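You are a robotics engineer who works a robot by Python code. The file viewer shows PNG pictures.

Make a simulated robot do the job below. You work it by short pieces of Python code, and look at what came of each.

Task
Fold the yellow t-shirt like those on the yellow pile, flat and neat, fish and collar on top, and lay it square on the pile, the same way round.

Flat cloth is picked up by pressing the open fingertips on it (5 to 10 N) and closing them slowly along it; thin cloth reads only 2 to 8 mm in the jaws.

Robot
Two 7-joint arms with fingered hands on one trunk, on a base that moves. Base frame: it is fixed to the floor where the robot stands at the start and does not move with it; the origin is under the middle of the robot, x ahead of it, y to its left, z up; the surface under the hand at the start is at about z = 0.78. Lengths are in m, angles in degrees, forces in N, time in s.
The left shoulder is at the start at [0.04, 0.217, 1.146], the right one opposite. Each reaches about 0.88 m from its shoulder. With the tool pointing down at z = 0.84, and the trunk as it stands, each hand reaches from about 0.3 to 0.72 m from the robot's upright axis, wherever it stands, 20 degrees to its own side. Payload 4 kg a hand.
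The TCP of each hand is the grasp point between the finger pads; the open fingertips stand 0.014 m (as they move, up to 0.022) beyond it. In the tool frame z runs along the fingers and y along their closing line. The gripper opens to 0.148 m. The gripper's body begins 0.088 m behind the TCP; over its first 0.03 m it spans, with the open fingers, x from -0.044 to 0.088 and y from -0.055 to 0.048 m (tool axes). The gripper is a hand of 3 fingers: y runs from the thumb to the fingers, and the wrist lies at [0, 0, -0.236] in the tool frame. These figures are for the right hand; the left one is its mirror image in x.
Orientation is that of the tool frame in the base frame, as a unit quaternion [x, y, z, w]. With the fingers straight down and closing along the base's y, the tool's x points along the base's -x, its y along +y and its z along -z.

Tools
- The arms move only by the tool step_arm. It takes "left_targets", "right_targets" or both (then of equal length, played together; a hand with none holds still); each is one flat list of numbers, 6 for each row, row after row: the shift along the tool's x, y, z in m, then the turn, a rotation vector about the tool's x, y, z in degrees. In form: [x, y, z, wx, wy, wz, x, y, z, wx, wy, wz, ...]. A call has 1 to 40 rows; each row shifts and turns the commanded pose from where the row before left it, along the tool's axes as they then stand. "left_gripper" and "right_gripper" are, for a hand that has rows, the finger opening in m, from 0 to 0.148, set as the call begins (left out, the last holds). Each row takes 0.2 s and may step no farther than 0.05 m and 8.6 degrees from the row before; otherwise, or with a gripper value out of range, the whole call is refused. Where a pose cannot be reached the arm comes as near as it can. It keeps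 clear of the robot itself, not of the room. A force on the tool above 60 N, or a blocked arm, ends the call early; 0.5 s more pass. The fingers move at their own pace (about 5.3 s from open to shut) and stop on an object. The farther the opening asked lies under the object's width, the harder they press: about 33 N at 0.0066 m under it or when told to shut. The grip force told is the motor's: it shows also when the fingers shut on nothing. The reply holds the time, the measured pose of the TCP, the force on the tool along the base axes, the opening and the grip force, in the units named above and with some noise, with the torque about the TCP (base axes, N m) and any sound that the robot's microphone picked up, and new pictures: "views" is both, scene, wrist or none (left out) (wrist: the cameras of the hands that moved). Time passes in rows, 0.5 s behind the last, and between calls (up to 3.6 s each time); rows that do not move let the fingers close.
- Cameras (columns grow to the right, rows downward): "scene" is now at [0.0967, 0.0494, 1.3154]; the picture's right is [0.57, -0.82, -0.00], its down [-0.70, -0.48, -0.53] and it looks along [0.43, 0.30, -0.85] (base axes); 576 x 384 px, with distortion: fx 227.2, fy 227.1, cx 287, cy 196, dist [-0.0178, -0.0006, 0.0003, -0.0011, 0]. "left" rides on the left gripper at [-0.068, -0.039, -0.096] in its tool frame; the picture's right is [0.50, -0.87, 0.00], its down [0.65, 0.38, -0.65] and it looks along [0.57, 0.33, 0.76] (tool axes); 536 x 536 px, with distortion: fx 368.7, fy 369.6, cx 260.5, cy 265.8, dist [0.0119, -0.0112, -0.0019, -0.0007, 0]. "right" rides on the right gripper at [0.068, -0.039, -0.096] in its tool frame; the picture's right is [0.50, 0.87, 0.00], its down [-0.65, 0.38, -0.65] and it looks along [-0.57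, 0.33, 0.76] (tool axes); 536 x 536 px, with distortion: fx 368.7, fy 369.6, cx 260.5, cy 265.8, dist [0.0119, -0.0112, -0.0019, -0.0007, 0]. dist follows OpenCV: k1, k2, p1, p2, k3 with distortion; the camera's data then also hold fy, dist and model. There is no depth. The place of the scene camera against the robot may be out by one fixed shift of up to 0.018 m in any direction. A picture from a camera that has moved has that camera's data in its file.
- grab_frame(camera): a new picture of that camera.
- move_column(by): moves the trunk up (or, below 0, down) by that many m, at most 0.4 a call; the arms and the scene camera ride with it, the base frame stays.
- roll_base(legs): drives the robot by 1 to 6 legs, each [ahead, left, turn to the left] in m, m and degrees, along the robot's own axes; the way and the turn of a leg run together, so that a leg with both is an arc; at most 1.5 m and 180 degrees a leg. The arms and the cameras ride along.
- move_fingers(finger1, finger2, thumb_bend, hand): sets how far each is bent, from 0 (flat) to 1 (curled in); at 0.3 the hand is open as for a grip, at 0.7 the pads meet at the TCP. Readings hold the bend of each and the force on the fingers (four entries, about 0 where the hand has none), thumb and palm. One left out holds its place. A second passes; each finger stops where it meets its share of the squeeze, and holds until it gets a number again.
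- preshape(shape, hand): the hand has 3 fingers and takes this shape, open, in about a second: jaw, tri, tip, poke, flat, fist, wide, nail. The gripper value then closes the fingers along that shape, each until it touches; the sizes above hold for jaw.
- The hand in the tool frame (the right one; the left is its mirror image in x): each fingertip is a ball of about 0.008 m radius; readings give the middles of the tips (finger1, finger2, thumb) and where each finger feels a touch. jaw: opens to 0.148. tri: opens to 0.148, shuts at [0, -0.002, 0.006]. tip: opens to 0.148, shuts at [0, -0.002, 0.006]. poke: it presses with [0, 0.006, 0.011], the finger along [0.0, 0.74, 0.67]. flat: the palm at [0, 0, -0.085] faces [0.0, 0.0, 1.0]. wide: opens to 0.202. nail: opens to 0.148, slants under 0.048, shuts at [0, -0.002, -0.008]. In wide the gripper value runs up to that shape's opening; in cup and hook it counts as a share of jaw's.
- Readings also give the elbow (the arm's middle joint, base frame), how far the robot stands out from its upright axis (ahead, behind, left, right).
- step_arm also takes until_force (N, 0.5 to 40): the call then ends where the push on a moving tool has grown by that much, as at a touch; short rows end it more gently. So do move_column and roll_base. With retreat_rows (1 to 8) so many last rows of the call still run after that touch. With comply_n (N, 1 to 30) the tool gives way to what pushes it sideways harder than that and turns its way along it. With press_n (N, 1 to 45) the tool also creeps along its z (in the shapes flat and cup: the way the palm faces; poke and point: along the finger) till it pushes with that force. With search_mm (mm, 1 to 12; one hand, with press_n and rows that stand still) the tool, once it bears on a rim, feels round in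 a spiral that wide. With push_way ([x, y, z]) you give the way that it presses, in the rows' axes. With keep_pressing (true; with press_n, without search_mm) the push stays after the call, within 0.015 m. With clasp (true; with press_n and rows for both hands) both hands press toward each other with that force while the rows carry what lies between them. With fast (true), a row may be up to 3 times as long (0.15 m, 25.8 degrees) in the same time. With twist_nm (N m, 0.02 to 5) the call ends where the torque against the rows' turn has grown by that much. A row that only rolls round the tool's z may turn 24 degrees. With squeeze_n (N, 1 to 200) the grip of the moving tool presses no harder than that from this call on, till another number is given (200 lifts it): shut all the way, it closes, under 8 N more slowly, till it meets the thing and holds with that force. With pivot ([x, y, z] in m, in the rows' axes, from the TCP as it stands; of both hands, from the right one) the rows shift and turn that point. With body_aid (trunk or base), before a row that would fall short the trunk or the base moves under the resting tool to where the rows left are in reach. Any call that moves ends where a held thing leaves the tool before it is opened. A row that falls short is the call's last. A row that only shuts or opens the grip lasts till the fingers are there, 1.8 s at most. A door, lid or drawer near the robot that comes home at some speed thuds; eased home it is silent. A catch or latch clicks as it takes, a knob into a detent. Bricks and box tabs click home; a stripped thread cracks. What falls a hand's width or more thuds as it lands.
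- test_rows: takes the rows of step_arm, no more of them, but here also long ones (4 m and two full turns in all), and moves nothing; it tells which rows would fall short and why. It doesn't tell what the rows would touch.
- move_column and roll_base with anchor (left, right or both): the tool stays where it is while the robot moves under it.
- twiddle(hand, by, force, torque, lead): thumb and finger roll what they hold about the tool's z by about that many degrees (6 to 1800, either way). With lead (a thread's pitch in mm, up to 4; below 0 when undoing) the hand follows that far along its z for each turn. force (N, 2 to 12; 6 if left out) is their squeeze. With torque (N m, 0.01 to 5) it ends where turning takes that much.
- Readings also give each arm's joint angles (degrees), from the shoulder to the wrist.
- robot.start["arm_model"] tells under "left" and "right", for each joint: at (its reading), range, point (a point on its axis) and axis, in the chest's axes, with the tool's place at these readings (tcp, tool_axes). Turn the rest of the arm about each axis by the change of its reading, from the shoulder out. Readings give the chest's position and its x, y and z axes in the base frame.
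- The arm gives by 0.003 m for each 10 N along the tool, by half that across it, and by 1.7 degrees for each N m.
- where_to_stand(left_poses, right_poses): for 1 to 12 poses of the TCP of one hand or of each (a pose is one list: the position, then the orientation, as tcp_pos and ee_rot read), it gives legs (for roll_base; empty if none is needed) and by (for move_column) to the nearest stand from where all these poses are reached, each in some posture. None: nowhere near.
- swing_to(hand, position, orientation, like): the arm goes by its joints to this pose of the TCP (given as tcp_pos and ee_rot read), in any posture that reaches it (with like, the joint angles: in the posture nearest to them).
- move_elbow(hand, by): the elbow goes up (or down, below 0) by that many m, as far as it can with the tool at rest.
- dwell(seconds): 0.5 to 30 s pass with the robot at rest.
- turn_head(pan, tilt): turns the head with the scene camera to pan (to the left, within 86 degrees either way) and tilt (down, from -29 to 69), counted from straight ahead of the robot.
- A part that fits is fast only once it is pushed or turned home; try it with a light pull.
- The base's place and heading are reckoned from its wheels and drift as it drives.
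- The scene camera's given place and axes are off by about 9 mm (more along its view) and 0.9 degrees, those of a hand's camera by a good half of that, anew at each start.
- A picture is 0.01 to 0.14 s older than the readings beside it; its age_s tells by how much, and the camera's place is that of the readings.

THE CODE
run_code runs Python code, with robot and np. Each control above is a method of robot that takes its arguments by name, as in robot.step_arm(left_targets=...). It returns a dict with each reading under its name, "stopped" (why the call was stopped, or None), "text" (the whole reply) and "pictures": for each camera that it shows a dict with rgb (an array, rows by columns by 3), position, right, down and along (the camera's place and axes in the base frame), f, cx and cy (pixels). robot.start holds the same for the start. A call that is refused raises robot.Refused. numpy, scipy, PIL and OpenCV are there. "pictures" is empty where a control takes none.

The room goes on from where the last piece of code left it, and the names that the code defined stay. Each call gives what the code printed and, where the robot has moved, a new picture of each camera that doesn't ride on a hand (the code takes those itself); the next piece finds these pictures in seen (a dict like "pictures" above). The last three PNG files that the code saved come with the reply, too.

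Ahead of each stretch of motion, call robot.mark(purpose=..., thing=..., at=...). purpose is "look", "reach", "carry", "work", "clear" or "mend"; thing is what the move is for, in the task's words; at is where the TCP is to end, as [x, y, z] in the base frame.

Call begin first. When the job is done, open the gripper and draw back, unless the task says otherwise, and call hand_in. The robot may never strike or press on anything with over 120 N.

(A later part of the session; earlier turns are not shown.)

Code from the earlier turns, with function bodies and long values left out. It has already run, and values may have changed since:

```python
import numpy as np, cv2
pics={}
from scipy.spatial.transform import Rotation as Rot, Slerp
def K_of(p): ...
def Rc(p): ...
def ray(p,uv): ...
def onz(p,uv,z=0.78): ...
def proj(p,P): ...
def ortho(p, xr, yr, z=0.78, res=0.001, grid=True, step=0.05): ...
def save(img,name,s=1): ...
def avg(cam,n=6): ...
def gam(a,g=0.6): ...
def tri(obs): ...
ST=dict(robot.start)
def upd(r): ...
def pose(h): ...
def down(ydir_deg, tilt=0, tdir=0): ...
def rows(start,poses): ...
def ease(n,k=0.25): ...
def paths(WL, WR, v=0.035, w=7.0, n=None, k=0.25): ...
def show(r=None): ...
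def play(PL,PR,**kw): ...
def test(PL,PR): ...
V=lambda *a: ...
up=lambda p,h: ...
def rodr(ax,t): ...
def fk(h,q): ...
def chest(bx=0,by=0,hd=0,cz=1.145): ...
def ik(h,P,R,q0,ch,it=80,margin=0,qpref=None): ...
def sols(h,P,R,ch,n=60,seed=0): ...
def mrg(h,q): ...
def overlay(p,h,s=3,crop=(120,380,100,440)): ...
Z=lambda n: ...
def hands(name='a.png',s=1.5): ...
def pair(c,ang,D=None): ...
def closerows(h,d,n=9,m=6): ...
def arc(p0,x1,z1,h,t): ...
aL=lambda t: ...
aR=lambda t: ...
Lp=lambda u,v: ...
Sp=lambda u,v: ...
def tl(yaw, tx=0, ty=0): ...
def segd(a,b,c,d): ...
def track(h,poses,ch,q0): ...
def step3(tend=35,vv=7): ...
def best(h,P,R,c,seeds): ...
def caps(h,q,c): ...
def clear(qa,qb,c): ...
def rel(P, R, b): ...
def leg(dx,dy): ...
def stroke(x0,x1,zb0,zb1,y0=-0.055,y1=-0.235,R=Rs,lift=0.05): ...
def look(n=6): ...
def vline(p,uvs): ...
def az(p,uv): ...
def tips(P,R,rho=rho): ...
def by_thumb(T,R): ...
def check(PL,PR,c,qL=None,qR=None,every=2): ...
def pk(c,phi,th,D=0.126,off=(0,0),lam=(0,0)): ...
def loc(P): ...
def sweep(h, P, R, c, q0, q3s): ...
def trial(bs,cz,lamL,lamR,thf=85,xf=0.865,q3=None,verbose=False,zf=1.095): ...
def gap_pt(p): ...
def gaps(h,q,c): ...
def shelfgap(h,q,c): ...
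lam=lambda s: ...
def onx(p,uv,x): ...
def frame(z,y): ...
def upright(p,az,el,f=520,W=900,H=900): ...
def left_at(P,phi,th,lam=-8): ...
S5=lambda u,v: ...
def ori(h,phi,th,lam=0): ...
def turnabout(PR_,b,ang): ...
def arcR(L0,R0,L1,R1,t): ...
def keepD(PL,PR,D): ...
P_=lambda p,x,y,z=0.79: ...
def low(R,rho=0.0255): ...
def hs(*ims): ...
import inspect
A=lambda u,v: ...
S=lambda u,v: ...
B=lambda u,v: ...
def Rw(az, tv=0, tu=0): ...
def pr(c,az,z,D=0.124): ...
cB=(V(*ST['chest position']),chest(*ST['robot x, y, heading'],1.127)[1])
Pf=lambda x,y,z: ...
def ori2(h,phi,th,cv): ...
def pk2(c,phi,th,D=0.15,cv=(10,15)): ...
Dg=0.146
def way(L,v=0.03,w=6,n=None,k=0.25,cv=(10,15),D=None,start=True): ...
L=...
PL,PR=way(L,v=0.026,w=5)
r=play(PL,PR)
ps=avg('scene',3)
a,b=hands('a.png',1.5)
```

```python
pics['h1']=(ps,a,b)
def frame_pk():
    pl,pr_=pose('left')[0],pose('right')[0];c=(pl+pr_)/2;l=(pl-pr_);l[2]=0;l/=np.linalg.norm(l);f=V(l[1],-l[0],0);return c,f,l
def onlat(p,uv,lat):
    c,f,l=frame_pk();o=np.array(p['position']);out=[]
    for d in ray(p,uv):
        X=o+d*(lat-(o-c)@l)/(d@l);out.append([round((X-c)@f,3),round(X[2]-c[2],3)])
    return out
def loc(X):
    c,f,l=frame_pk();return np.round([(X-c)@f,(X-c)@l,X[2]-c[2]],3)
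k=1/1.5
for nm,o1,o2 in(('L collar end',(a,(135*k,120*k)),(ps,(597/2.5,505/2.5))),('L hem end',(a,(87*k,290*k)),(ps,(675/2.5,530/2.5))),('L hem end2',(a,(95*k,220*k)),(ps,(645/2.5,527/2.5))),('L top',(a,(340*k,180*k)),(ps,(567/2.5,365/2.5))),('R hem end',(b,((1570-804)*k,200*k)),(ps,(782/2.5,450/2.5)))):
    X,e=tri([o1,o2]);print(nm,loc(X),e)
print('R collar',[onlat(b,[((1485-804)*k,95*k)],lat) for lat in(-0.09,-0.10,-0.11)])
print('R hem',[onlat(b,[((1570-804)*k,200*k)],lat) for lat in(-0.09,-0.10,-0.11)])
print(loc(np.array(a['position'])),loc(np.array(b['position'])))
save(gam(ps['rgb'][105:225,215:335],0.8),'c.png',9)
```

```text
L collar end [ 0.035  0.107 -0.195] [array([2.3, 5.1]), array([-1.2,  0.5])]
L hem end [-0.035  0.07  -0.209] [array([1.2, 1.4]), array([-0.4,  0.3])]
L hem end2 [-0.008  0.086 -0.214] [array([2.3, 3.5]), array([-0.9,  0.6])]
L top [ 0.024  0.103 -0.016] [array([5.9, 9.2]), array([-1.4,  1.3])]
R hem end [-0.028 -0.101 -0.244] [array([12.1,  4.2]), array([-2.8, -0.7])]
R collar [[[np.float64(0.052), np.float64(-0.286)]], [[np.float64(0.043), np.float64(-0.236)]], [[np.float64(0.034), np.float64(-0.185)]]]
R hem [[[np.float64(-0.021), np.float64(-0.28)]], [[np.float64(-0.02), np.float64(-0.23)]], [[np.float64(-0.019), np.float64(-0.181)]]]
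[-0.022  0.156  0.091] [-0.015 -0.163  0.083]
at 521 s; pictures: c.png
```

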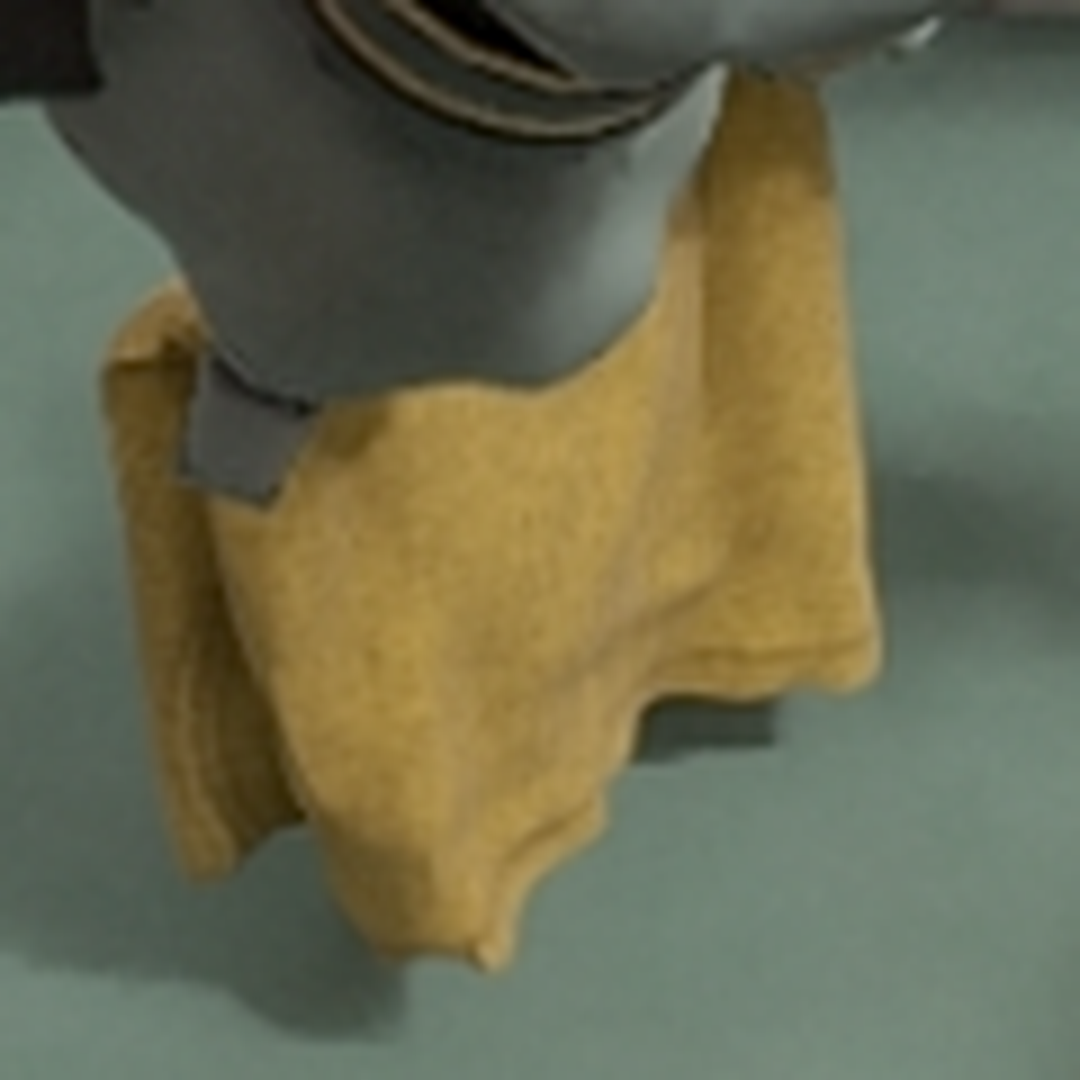

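```python
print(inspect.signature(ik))
def run_path(PL,PR,c,qL,qR):
    out=[]
    for a_,b_ in zip(PL,PR):
        qL,eL,_=ik('left',*a_,qL,c,margin=2);qR,eR,_=ik('right',*b_,qR,c,margin=2)
        out.append((np.array(qL),np.array(qR),eL,eR,min(shelfgap('left',qL,c),shelfgap('right',qR,c)),clear(qL,qR,c)))
    return out
def relpose(P,R,b):
    x,y,hd=ST['robot x, y, heading'];Rz=Rot.from_euler('z',b[2]-hd,degrees=True)
    return Rz.apply(P-V(x,y,0))+V(b[0],b[1],0),Rz*R
import time
def evalstand(b,cz,xmax,cv=(10,15),thmax=85,thend=60,verbose=False):
    c=chest(*b,cz)
    l0=relpose(*pose('left'),b);r0=relpose(*pose('right'),b)
    L=[((0.56,-0.43,1.065),b[2]*0.3+8,58),((0.69,-0.421,1.068),-1.5,76),((0.80,-0.423,1.066),-1.5,thmax-3),((xmax,-0.425,1.06),-1.5,thmax),((0.835,-0.423,1.0),-1.5,(thmax*3+thend)/4),((0.785,-0.422,0.955),-1.5,(thmax+thend)/2),((0.715,-0.421,0.858),-1.5,thend)]
    P=[pk2(cc_,phi,th,Dg,cv) for cc_,phi,th in L]
    PL,PR=paths([l0]+[p[0] for p in P],[r0]+[p[1] for p in P],v=0.04,w=8,k=0)
    o=run_path(PL,PR,c,ST['left_joint angles'],ST['right_joint angles'])
    if verbose:
        for (a_,b_),z in zip(zip(PL,PR),o): print(((a_[0]+b_[0])/2).round(3),z[0].round().astype(int),z[1].round().astype(int),'%.3f %.3f sh %.3f arm %.3f'%z[2:])
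    QL=np.array([z[0] for z in o]);QR=np.array([z[1] for z in o])
    return 'e %.3f %.3f shelf %.3f arm %.3f q4min %.0f %.0f |q6|min %.0f %.0f dq %.0f %.0f'%(max(z[2] for z in o),max(z[3] for z in o),min(z[4] for z in o),min(z[5] for z in o),QL[:,3].min(),QR[:,3].min(),abs(QL[:,5]).min(),abs(QR[:,5]).min(),abs(np.diff(QL,axis=0)).max(),abs(np.diff(QR,axis=0)).max())
t0=time.time()
for b_ in((0.024,-0.265,-9),(0.024,-0.265,-6),(0.005,-0.36,-3)):
    for cz in(1.01,0.95):
        for xm in(0.87,0.89):
            print(b_,cz,xm,evalstand(b_,cz,xm))
print(time.time()-t0)
```

```text
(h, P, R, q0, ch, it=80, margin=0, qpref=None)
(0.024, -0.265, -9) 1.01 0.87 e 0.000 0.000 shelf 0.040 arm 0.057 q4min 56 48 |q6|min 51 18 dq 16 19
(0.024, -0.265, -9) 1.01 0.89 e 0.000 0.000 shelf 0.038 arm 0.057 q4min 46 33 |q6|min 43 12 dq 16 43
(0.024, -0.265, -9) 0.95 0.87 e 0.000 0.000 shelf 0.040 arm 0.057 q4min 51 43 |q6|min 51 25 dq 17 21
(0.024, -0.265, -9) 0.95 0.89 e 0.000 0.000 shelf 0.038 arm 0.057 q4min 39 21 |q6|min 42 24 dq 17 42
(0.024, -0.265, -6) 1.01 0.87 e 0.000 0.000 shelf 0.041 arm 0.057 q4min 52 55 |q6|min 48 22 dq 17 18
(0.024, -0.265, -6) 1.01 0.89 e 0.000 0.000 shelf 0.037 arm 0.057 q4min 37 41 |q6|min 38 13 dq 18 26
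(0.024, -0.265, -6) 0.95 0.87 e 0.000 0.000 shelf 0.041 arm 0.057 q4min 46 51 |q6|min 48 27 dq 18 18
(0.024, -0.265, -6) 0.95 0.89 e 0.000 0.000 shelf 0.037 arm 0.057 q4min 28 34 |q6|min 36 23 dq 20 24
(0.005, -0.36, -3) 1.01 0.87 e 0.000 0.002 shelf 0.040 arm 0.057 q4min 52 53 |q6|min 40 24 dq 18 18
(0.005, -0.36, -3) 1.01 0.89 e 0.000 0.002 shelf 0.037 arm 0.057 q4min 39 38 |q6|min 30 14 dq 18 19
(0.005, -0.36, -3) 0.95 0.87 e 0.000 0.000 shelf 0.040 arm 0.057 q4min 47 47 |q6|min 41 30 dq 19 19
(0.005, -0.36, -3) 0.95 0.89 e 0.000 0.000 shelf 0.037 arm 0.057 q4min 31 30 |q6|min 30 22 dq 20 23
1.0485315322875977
at 521 s; pictures: none, as the robot has not moved
```

```python
ps=pics['h1'][0]
print('front edge',onz(ps,np.array([[232,672],[600,668],[900,662],[1260,654]])/2.5,0.7805).round(3).tolist())
print('back edge',onz(ps,np.array([[850,267],[1025,267]])/2.5,0.7805).round(3).tolist())
print('pile top',onz(ps,np.array([[1107,338],[1240,333],[1045,245],[1162,243]])/2.5,0.832).round(3).tolist())
print(evalstand((0.02,-0.305,-5),0.99,0.885,verbose=True))
```

```text
front edge [[0.332, 0.672, 0.78], [0.316, 0.328, 0.78], [0.304, 0.048, 0.78], [0.287, -0.301, 0.78]]
back edge [[0.939, -0.033, 0.78], [0.924, -0.316, 0.78]]
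pile top [[0.686, -0.309, 0.832], [0.687, -0.494, 0.832], [0.902, -0.316, 0.832], [0.9, -0.502, 0.832]]
[ 0.484 -0.472  1.055] [ 141    1  -98  104  129 -105  -28] [ 115   58  -79  111 -100   84    6] 0.000 0.000 sh 0.151 arm 0.058
[ 0.511 -0.45   1.06 ] [ 137    7  -98  109  119 -105  -32] [ 115   55  -79  114 -108   79   18] 0.000 0.000 sh 0.137 arm 0.058
[ 0.541 -0.435  1.064] [ 133   11  -97  112  109 -105  -37] [ 113   53  -80  116 -118   75   28] 0.000 0.000 sh 0.123 arm 0.058
[ 0.572 -0.428  1.066] [ 128   14  -97  112   98 -104  -42] [ 112   51  -81  116 -128   72   36] 0.000 0.000 sh 0.106 arm 0.058
[ 0.607 -0.425  1.067] [ 122   17  -96  110   87 -102  -48] [ 109   48  -82  114 -136   69   41] 0.000 0.000 sh 0.088 arm 0.057
[ 0.644 -0.422  1.068] [117  19 -95 107  75 -97 -56] [ 106   46  -83  111 -145   66   45] 0.000 0.000 sh 0.073 arm 0.057
[ 0.682 -0.421  1.068] [112  20 -95 103  63 -90 -63] [ 103   42  -83  106 -154   63   49] 0.000 0.000 sh 0.065 arm 0.058
[ 0.72  -0.421  1.068] [109  19 -95  95  55 -82 -69] [ 100   39  -82   99 -156   57   49] 0.000 0.000 sh 0.060 arm 0.058
[ 0.759 -0.422  1.067] [107  17 -95  87  49 -74 -74] [  98   35  -82   90 -156   50   48] 0.000 0.000 sh 0.057 arm 0.058
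[ 0.799 -0.423  1.066] [105  15 -96  77  43 -65 -78] [  96   31  -81   79 -154   42   46] 0.000 0.000 sh 0.058 arm 0.058
[ 0.847 -0.424  1.064] [103  10 -97  61  39 -52 -85] [  96   24  -82   62 -146   32   40] 0.000 0.000 sh 0.039 arm 0.058
[ 0.883 -0.425  1.061] [101   4 -98  44  38 -40 -92] [  97   17  -85   45 -130   20   31] 0.000 0.000 sh 0.041 arm 0.058
[ 0.873 -0.424  1.043] [101   6 -98  50  39 -44 -90] [  95   20  -85   51 -136   24   35] 0.000 0.000 sh 0.051 arm 0.058
[ 0.841 -0.423  1.007] [ 99  11 -97  65  39 -55 -82] [  92   26  -83   66 -149   33   45] 0.000 0.000 sh 0.081 arm 0.058
[ 0.812 -0.422  0.98 ] [ 98  14 -97  74  42 -62 -78] [  91   30  -84   76 -153   39   48] 0.000 0.000 sh 0.102 arm 0.058
[ 0.783 -0.422  0.953] [ 97  16 -97  82  45 -69 -75] [  90   33  -84   84 -155   45   49] 0.000 0.000 sh 0.124 arm 0.058
[ 0.758 -0.422  0.924] [ 96  18 -97  87  49 -73 -72] [  89   36  -86   90 -156   49   51] 0.000 0.000 sh 0.146 arm 0.058
[ 0.735 -0.421  0.892] [ 95  18 -97  92  52 -77 -69] [  88   38  -87   95 -156   52   52] 0.000 0.000 sh 0.169 arm 0.058
[ 0.715 -0.421  0.858] [ 93  19 -98  95  54 -79 -67] [  86   39  -88   98 -155   54   53] 0.000 0.000 sh 0.193 arm 0.058
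e 0.000 0.000 shelf 0.039 arm 0.057 q4min 44 45 |q6|min 40 20 dq 16 17
at 521 s; pictures: none, as the robot has not moved
```

```python
r=upd(robot.roll_base(legs=[[0,0,-23.6],[0.042,-0.522,0]]));show(r)
for h in('left','right'): print(h,ST[h+'_fingertips'])
ps=r['pictures']['scene'];a=avg('left',1);b=avg('right',1)
save(np.hstack([a['rgb'],b['rgb']]),'a.png',1.5);save(gam(ps['rgb'],0.8),'s.png',2.5)
```

```text
stopped: None t 526.0
left [0.425, -0.4204, 1.0493] z-axis [ 0.63  0.07 -0.77] F [-1.2, -0.9, 0.5] open 0.0088 grip 32.6 q [132.1, -8.8, -105.0, 111.9, 120.3, -96.7, -9.1] elb [0.333, -0.195, 1.362]
right [0.4783, -0.5573, 1.0482] z-axis [ 0.46  0.46 -0.76] F [0.0, 0.7, -0.6] open 0.0082 grip 32.8 q [101.6, 66.6, -84.1, 120.6, -101.2, 72.0, 3.1] elb [0.171, -0.854, 1.167]
base [0.0134, -0.2952, -5.3] chest [0.0166, -0.2992, 1.1283]
left [[-0.0031, 0.0099, 0.0028], [0.0059, 0.0076, 0.0052], [-0.0001, -0.0078, 0.0028]]
right [[0.0046, 0.0094, 0.0042], [-0.0046, 0.01, 0.0058], [0.0002, -0.0058, 0.0018]]
at 526 s; pictures: scene, a.png, s.png
```

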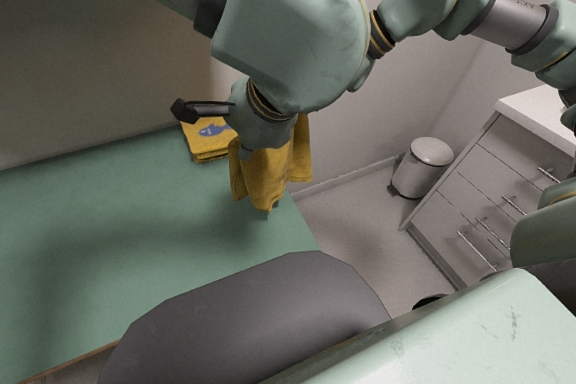

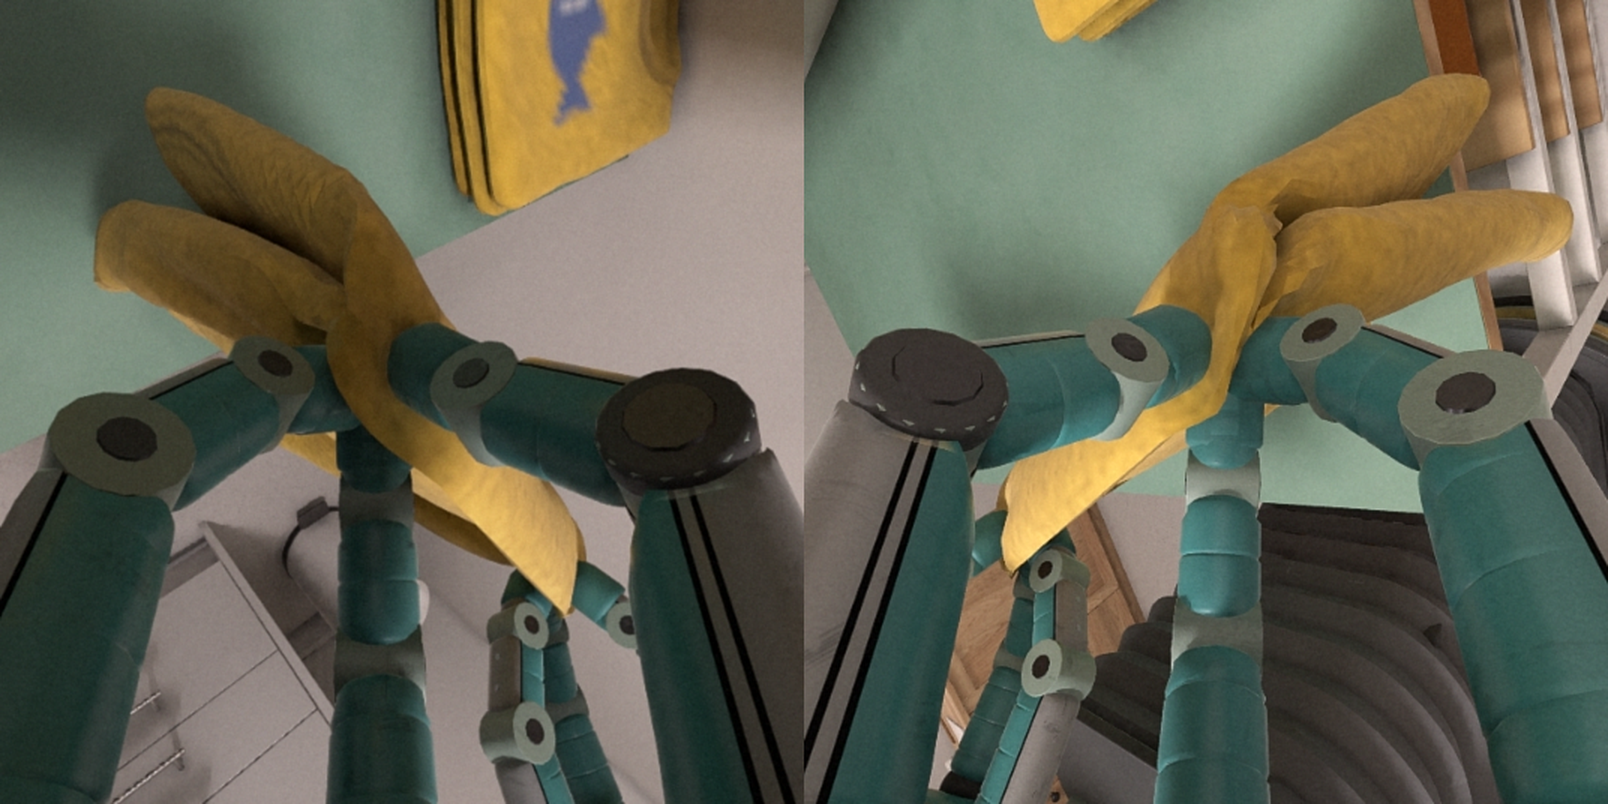

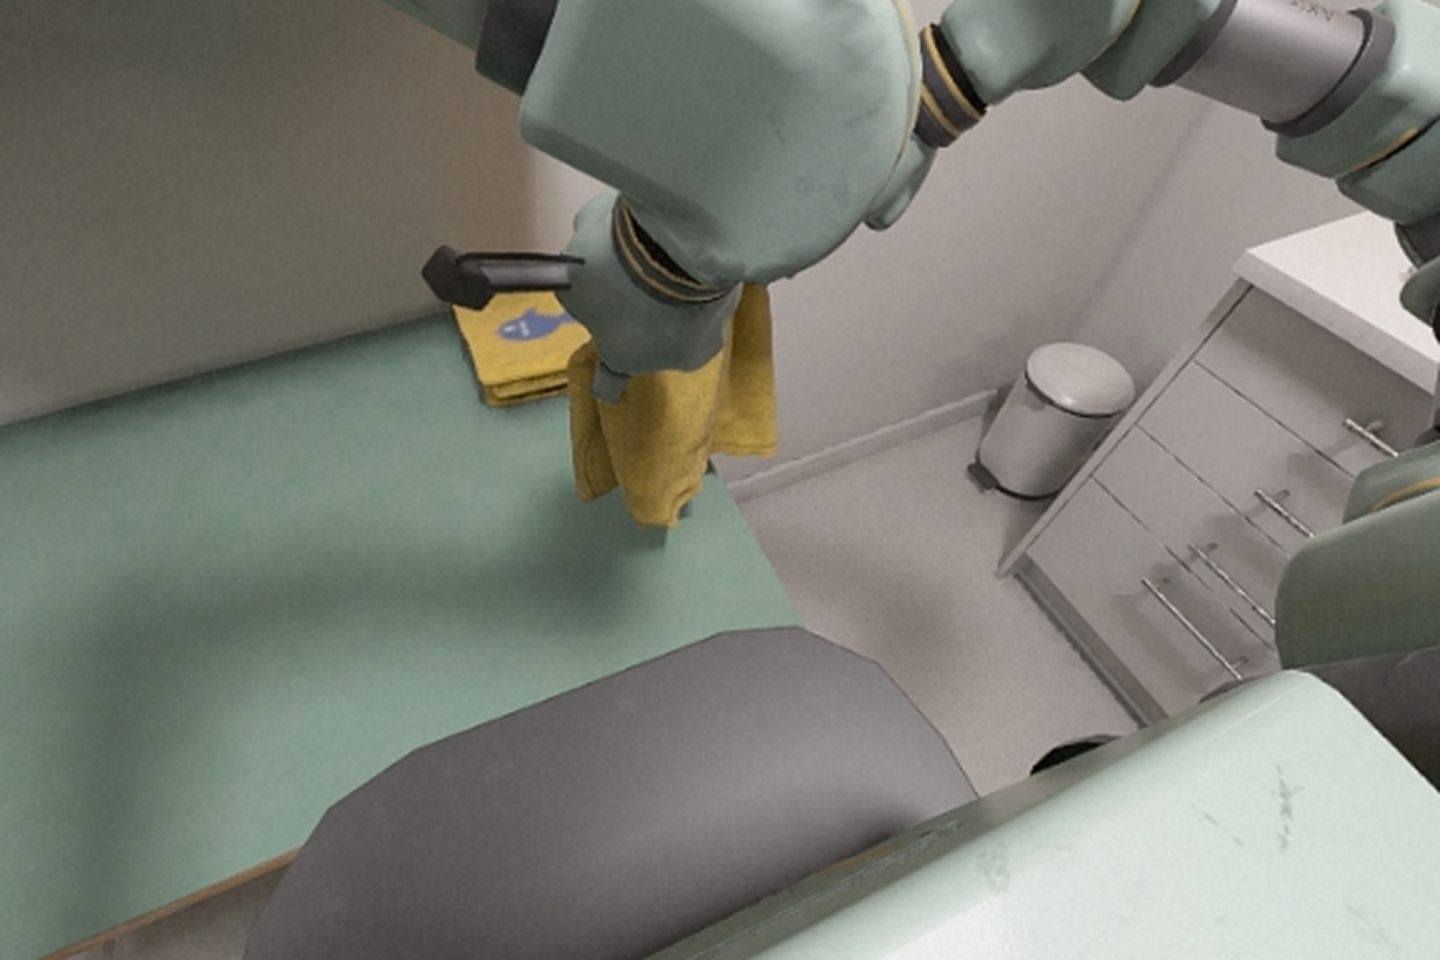

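```python
pics['h2']=(ps,a,b)
save(np.hstack([gam(ortho(p_,(0.60,0.98),(-0.60,-0.24),z=0.832,res=0.0006,step=0.02),0.8) for p_ in(ps,a,b)]),'b.png')
print('wall',onz(ps,np.array([[0,428],[200,378],[440,313]])/2.5,0.7805).round(3).tolist())
print('front',onz(ps,np.array([[60,958],[290,852]])/2.5,0.7805).round(3).tolist())
print('end',onz(ps,np.array([[712,465],[803,625]])/2.5,0.7805).round(3).tolist(),onz(a,np.array([[420,258],[10,448],[625,158]])/1.5,0.7805).round(3).tolist())
```

```text
wall [[0.961, 0.252, 0.78], [0.941, 0.019, 0.78], [0.931, -0.3, 0.78]]
front [[0.299, 0.103, 0.78], [0.296, -0.056, 0.78]]
end [[0.491, -0.528, 0.78], [0.273, -0.517, 0.78]] [[0.635, -0.537, 0.78], [0.316, -0.519, 0.78], [0.92, -0.549, 0.78]]
at 526 s; pictures: b.png
```

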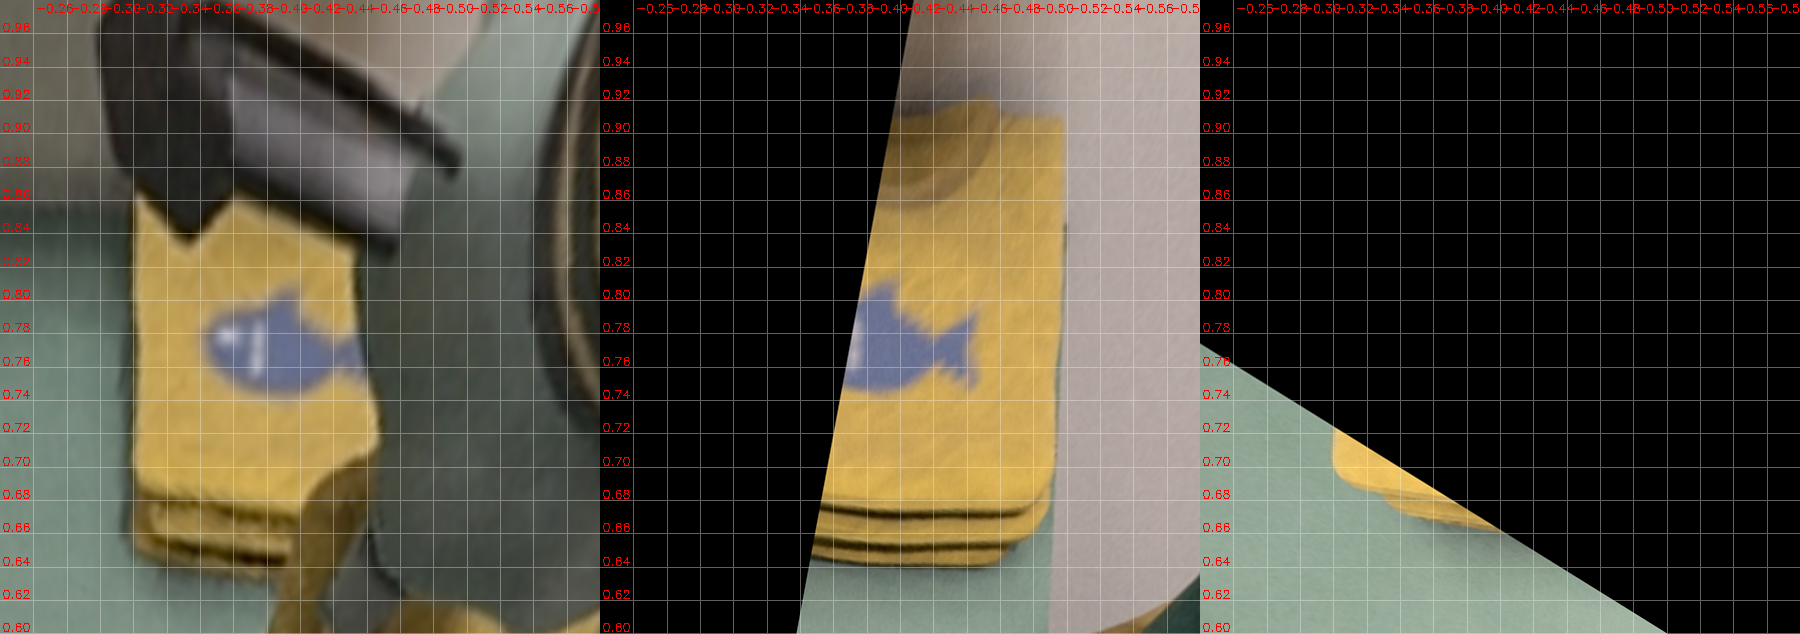

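```python
def simulate(trajs,params,T_pre=1.5,T_post=1.2,keep=0.1):
    # trajs: list of arrays rows x (x,z,theta) incl. start; params: list of dict(l,mu,tau1,tau2,drag)
    B=len(trajs);N=14;Lf=0.203;ds=Lf/N;dt=3e-4;g=9.81
    pa=lambda k:np.array([p[k] for p in params])
    EI=(g*pa('l')**3)[:,None,None];mu=pa('mu')[:,None,None];t1=pa('tau1')[:,None];t2=pa('tau2')[:,None];drag=pa('drag')[:,None,None,None]
    n=max(len(t) for t in trajs);TR=np.array([np.vstack([t,np.repeat(t[-1:],n-len(t)+12,0)]) for t in trajs])
    y1=TR[:,0].copy();y2=y1.copy()
    s=np.arange(N+1)*ds
    X=np.zeros((B,2,N+1,2));X[...,0]=y2[:,0,None,None]+np.array([1,-1])[None,:,None]*(0.003+0.13*s);X[...,1]=y2[:,1,None,None]-s
    Vv=np.zeros_like(X);anc=X[...,0].copy()
    sep=0.006+0.020*np.exp(-((s-0.075)/0.04)**2)+0.006*(s>0.02)
    kap0=np.zeros(N-1);out=[];ks=1.6e6
    steps=int((T_pre+(n-1)*0.2+T_post)/dt)
    for it in range(steps):
        t=it*dt-T_pre;u=max(t,0)/0.2;i=int(u);aim=TR[:,i]+(TR[:,i+1]-TR[:,i])*(u-i)
        y1+=(aim-y1)*dt/t1;y2+=(y1-y2)*dt/t2
        th=np.radians(y2[:,2]);d0=np.stack([np.sin(th),-np.cos(th)],1);n0=np.stack([np.cos(th),np.sin(th)],1)
        X[:,0,0]=y2[:,:2]+0.003*n0;X[:,1,0]=y2[:,:2]-0.003*n0
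        E=X[:,:,1:]-X[:,:,:-1];Ln=np.linalg.norm(E,axis=-1,keepdims=True);Tn=E/Ln
        dV=Vv[:,:,1:]-Vv[:,:,:-1]
        f=(ks*(Ln-ds)+150*(dV*Tn).sum(-1,keepdims=True))*Tn
        F=np.zeros_like(X);F[:,:,:-1]+=f;F[:,:,1:]-=f
        Nn=np.stack([-Tn[...,1],Tn[...,0]],-1);ang=np.arctan2(Tn[...,0],-Tn[...,1]);om=(dV*Nn).sum(-1)/ds
        a0=th[:,None,None]+np.radians([25,-25])[None,:,None]
        da=np.diff(np.concatenate([a0,ang],-1),axis=-1);da=(da+np.pi)%(2*np.pi)-np.pi
        dom=np.diff(np.concatenate([0*a0,om],-1),axis=-1)
        M=EI*(da+0.0008*dom)/ds**2;M[:,:,0]*=np.minimum(1,(0.032/pa('l'))**3*0.8)[:,None]
        tq=-M.copy();tq[:,:,:-1]+=M[:,:,1:]
        fb=tq[...,None]*Nn/ds;F[:,:,1:]+=fb;F[:,:,:-1]-=fb
        F[...,1]-=g;F-=drag*Vv*(1 if t>-0.3 else 12)
        # collar half against hem half (nearest nodes)
        D=X[:,0,:,None]-X[:,1,None,:];dn=np.linalg.norm(D,axis=-1)+1e-9
        j=dn.argmin(-1);bi=np.arange(B)[:,None];Nj=np.concatenate([Nn[:,1],Nn[:,1,-1:]],1)[bi,j];Dj=X[:,0]-X[:,1][bi,j]
        gap=(Dj*Nj).sum(-1);tang=np.abs(Dj[...,0]*Nj[...,1]-Dj[...,1]*Nj[...,0])
        pen=np.clip(sep[None]-gap,0,None)*(tang<ds*0.8)*(gap>-0.015);pen[:,0]=0
        vr=Vv[:,0]-Vv[:,1][bi,j];fn=np.clip(4e4*pen-40*(vr*Nj).sum(-1)*(pen>0),0,None)
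        Tj=np.stack([Nj[...,1],-Nj[...,0]],-1);vt=(vr*Tj).sum(-1);ft=-np.clip(1200*vt,-0.6*fn,0.6*fn)
        fc=fn[...,None]*Nj+ft[...,None]*Tj;F[:,0]+=fc;np.subtract.at(F[:,1],(np.broadcast_to(bi,j.shape),j),fc)
        gz=0.785+0.051*np.clip((X[...,0]-0.672)/0.012,0,1)
        pz=np.clip(gz-X[...,1],0,0.01);fn=np.clip(2e5*pz-150*Vv[...,1]*(pz>0),0,None)
        ft=2e5*(anc-X[...,0]);ft=np.clip(ft,-mu*fn,mu*fn);anc=X[...,0]+ft/2e5
        F[...,1]+=fn;F[...,0]+=ft-30*Vv[...,0]*(pz>0)
        pw=np.clip(X[...,0]-0.921,0,None);fw=np.clip(2e5*pw+300*Vv[...,0]*(pw>0),0,None);F[...,0]-=fw;F[...,1]-=np.clip(1000*Vv[...,1],-0.5*fw,0.5*fw)
        Vv+=F*dt;Vv[:,:,0]=0;X+=Vv*dt
        if t>=-dt and it%int(round(keep/dt))==0: out.append(X.copy())
    return np.array(out)
def draw(out,idx,name,labels=None,every=2):
    ims=[]
    for b_ in idx:
        im=np.full((330,400,3),255,'u1');P=lambda p:(int((p[0]-0.62)*1100),int((1.10-p[1])*1100))
        cv2.rectangle(im,P((0.68,0.832)),P((0.91,0.78)),(200,200,120),-1);cv2.line(im,P((0.925,1.1)),P((0.925,0.78)),(0,0,0),2)
        for k in list(range(0,len(out),every))+[len(out)-1]:
            last=k==len(out)-1
            for s_,col in((0,(220,0,0)),(1,(0,0,220))):
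                cv2.polylines(im,[np.array([P(p) for p in out[k,b_,s_]])],False,col if last else tuple(int(c*0.35+165) for c in col),2 if last else 1,cv2.LINE_AA)
        if labels: cv2.putText(im,labels[b_],(4,14),0,0.42,(0,0,0),1)
        ims.append(im)
    W=4
    while len(ims)%W: ims.append(np.full_like(ims[0],255))
    save(np.vstack([np.hstack(ims[i:i+W]) for i in range(0,len(ims),W)]),name)
PAR=[dict(l=0.035,mu=0.9,tau1=0.10,tau2=0.10,drag=0.8),dict(l=0.06,mu=0.9,tau1=0.10,tau2=0.10,drag=0.8),dict(l=0.045,mu=0.6,tau1=0.02,tau2=0.2,drag=1.5),dict(l=0.045,mu=0.9,tau1=0.04,tau2=0.07,drag=0.5)]
def tr(*r): return np.array(r,float)
back=[(0.845,1.012,80),(0.815,0.982,76),(0.787,0.953,72),(0.76,0.922,68),(0.738,0.892,64),(0.722,0.87,61),(0.714,0.86,60)]
TRS={'slow':tr((0.68,1.068,76),*[(x,1.068,76+9*(x-0.68)/0.21) for x in np.arange(0.70,0.891,0.021)],(0.89,1.055,85),(0.885,1.04,84),(0.868,1.025,82),*back),
 'brisk':tr((0.68,1.068,76),(0.72,1.068,78),(0.77,1.068,81),(0.83,1.068,84),(0.89,1.062,85),(0.875,1.03,83),*back),
 'fling':tr((0.68,1.068,76),(0.78,1.068,82),(0.885,1.064,85),(0.86,1.02,82),*back[1:]),
 'fling2':tr((0.68,1.068,76),(0.70,1.068,78),(0.79,1.068,82),(0.885,1.055,85),(0.85,1.005,81),*back[1:])}
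t0=time.time()
names=[(k,i) for k in TRS for i in range(4)]
out=simulate([TRS[k] for k,i in names],[PAR[i] for k,i in names]);print(time.time()-t0)
draw(out,range(len(names)),'sim.png',[f'{k} {i}' for k,i in names])
print((out[0,:4,:,-1]-out[0,:4,:,0]).round(3))
for b_,(k,i) in enumerate(names): print(k,i,out[-1,b_,:,-1,0].round(3),out[-1,b_,0,3:,1].max().round(3))
```

```text
8.538539171218872
[[[ 0.026 -0.198]
  [-0.007 -0.203]]

 [[ 0.035 -0.198]
  [-0.008 -0.203]]

 [[ 0.029 -0.198]
  [-0.007 -0.203]]

 [[ 0.028 -0.198]
  [-0.009 -0.203]]]
slow 0 [0.914 0.883] 0.867
slow 1 [0.915 0.872] 0.866
slow 2 [0.915 0.873] 0.867
slow 3 [0.915 0.878] 0.867
brisk 0 [0.915 0.896] 0.867
brisk 1 [0.916 0.896] 0.866
brisk 2 [0.914 0.875] 0.867
brisk 3 [0.916 0.894] 0.867
fling 0 [0.914 0.889] 0.867
fling 1 [0.915 0.889] 0.866
fling 2 [0.916 0.903] 0.867
fling 3 [0.915 0.879] 0.867
fling2 0 [0.915 0.908] 0.867
fling2 1 [0.917 0.913] 0.867
fling2 2 [0.916 0.894] 0.867
fling2 3 [0.916 0.903] 0.867
at 526 s; pictures: sim.png
```

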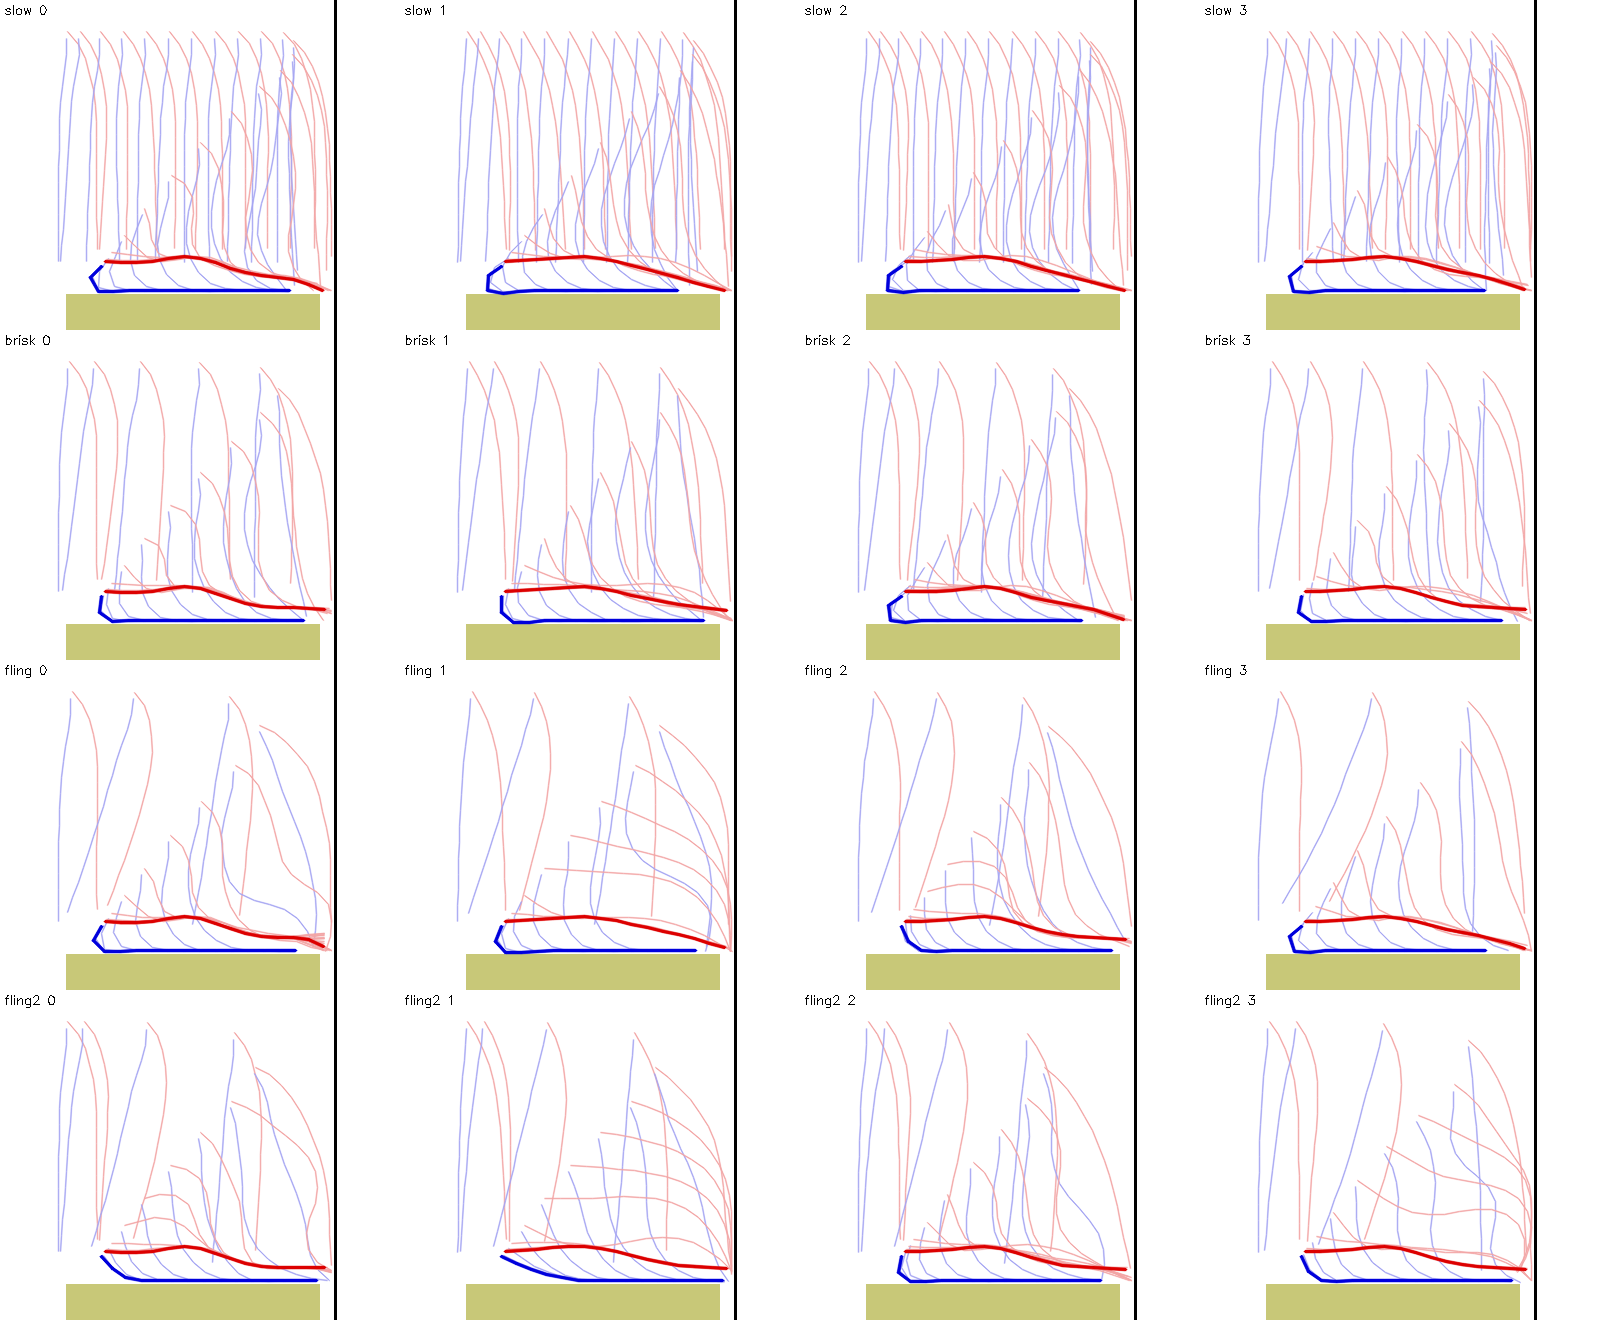

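```python
r=upd(robot.move_column(by=-0.15,anchor='both'));show(r)
cC=(V(*ST['chest position']),chest(*ST['robot x, y, heading'],1.0)[1])
yc=-0.398
L=[((0.54,-0.435,1.072),10,56,(10,16)),((0.655,yc,1.078),-1.5,75,(10,17))]
PL,PR=way(L,v=0.028,w=5,k=0.4);print(len(PL));qL,qR=check(PL,PR,cC,every=2);test(PL,PR)
```

```text
stopped: None t 530.5
left [0.4247, -0.4226, 1.0497] z-axis [ 0.63  0.07 -0.78] F [-0.8, -0.5, 0.6] open 0.0088 grip 32.6 q [143.7, -3.8, -96.6, 96.5, 139.1, -106.8, -26.1] elb [0.284, -0.159, 1.27]
right [0.4779, -0.5586, 1.0485] z-axis [ 0.46  0.47 -0.76] F [1.2, 0.3, -0.7] open 0.0082 grip 33.2 q [118.7, 58.8, -79.9, 105.5, -94.2, 92.5, -6.2] elb [0.191, -0.83, 1.088]
base [0.0134, -0.2952, -5.3] chest [0.0159, -0.3001, 0.9792]
13
0 [ 0.457 -0.486  1.051] e 0.000 0.000 shelf 0.227 0.163 arm 0.058 [ 142   -3  -97   97  137 -107  -27] [118  58 -80 105 -95  90  -4]
2 [ 0.478 -0.47   1.059] e 0.000 0.000 shelf 0.207 0.151 arm 0.058 [ 140    1  -97  101  130 -107  -30] [117  57 -79 107 -99  85   3]
4 [ 0.512 -0.449  1.068] e 0.000 0.000 shelf 0.176 0.133 arm 0.058 [ 137    6  -97  105  119 -108  -34] [ 115   54  -78  109 -106   77   14]
6 [ 0.556 -0.428  1.073] e 0.000 0.000 shelf 0.141 0.109 arm 0.059 [ 130   12  -96  109  104 -107  -41] [ 112   51  -79  111 -119   70   28]
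8 [ 0.601 -0.412  1.077] e 0.000 0.000 shelf 0.111 0.086 arm 0.059 [ 123   18  -94  109   87 -103  -50] [ 110   47  -81  111 -134   67   38]
10 [ 0.635 -0.402  1.078] e 0.000 0.000 shelf 0.096 0.073 arm 0.059 [117  22 -93 108  74 -97 -59] [ 107   43  -82  109 -145   65   45]
12 [ 0.655 -0.398  1.078] e 0.000 0.000 shelf 0.090 0.069 arm 0.059 [114  23 -92 106  66 -92 -64] [ 105   41  -82  108 -152   65   49]
every row is in reach
at 531 s; pictures: scene
```

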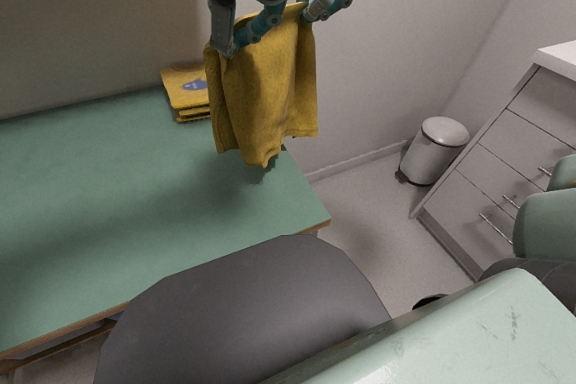

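```python
r=play(PL,PR);show(r)
r=upd(robot.turn_head(pan=-3,tilt=27))
for h in('left','right'): print(h,ST[h+'_fingertips'])
ps=avg('scene',2);a=avg('left',1);b=avg('right',1);pics['h3']=(ps,a,b)
save(np.hstack([a['rgb'],b['rgb']]),'a.png',1.5);save(gam(ps['rgb'][100:300,190:390],0.8),'s.png',6)
save(np.hstack([gam(ortho(p_,(0.60,0.98),(-0.60,-0.20),z=0.832,res=0.0005,step=0.02),0.8) for p_ in(a,b)]),'b.png')
```

```text
stopped: None t 533.8
left [0.657, -0.3245, 1.0769] z-axis [ 0.95 -0.19 -0.26] F [-2.7, -2.4, 1.7] open 0.009 grip 32.9 q [115.3, 23.0, -92.7, 107.4, 67.1, -93.0, -62.9] elb [0.396, 0.0, 1.128]
right [0.654, -0.4707, 1.0764] z-axis [ 0.93  0.27 -0.25] F [0.3, 0.6, 0.7] open 0.008 grip 32.5 q [105.5, 41.9, -81.2, 109.3, -152.3, 65.9, 48.5] elb [0.291, -0.763, 1.063]
base [0.0134, -0.2952, -5.3] chest [0.0173, -0.2988, 0.9791]
   left joints allow a turn about the tool's z of : [140.0, -300.0]
   right joints allow a turn about the tool's z of : [150.0, -280.0]
left [[-0.0025, 0.0084, 0.0029], [0.0067, 0.0055, 0.0044], [-0.0006, -0.0089, 0.0041]]
right [[0.0043, 0.01, 0.0026], [-0.0059, 0.0094, 0.0051], [0.0001, -0.0071, 0.0032]]
at 536 s; pictures: scene, a.png, s.png, b.png
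```

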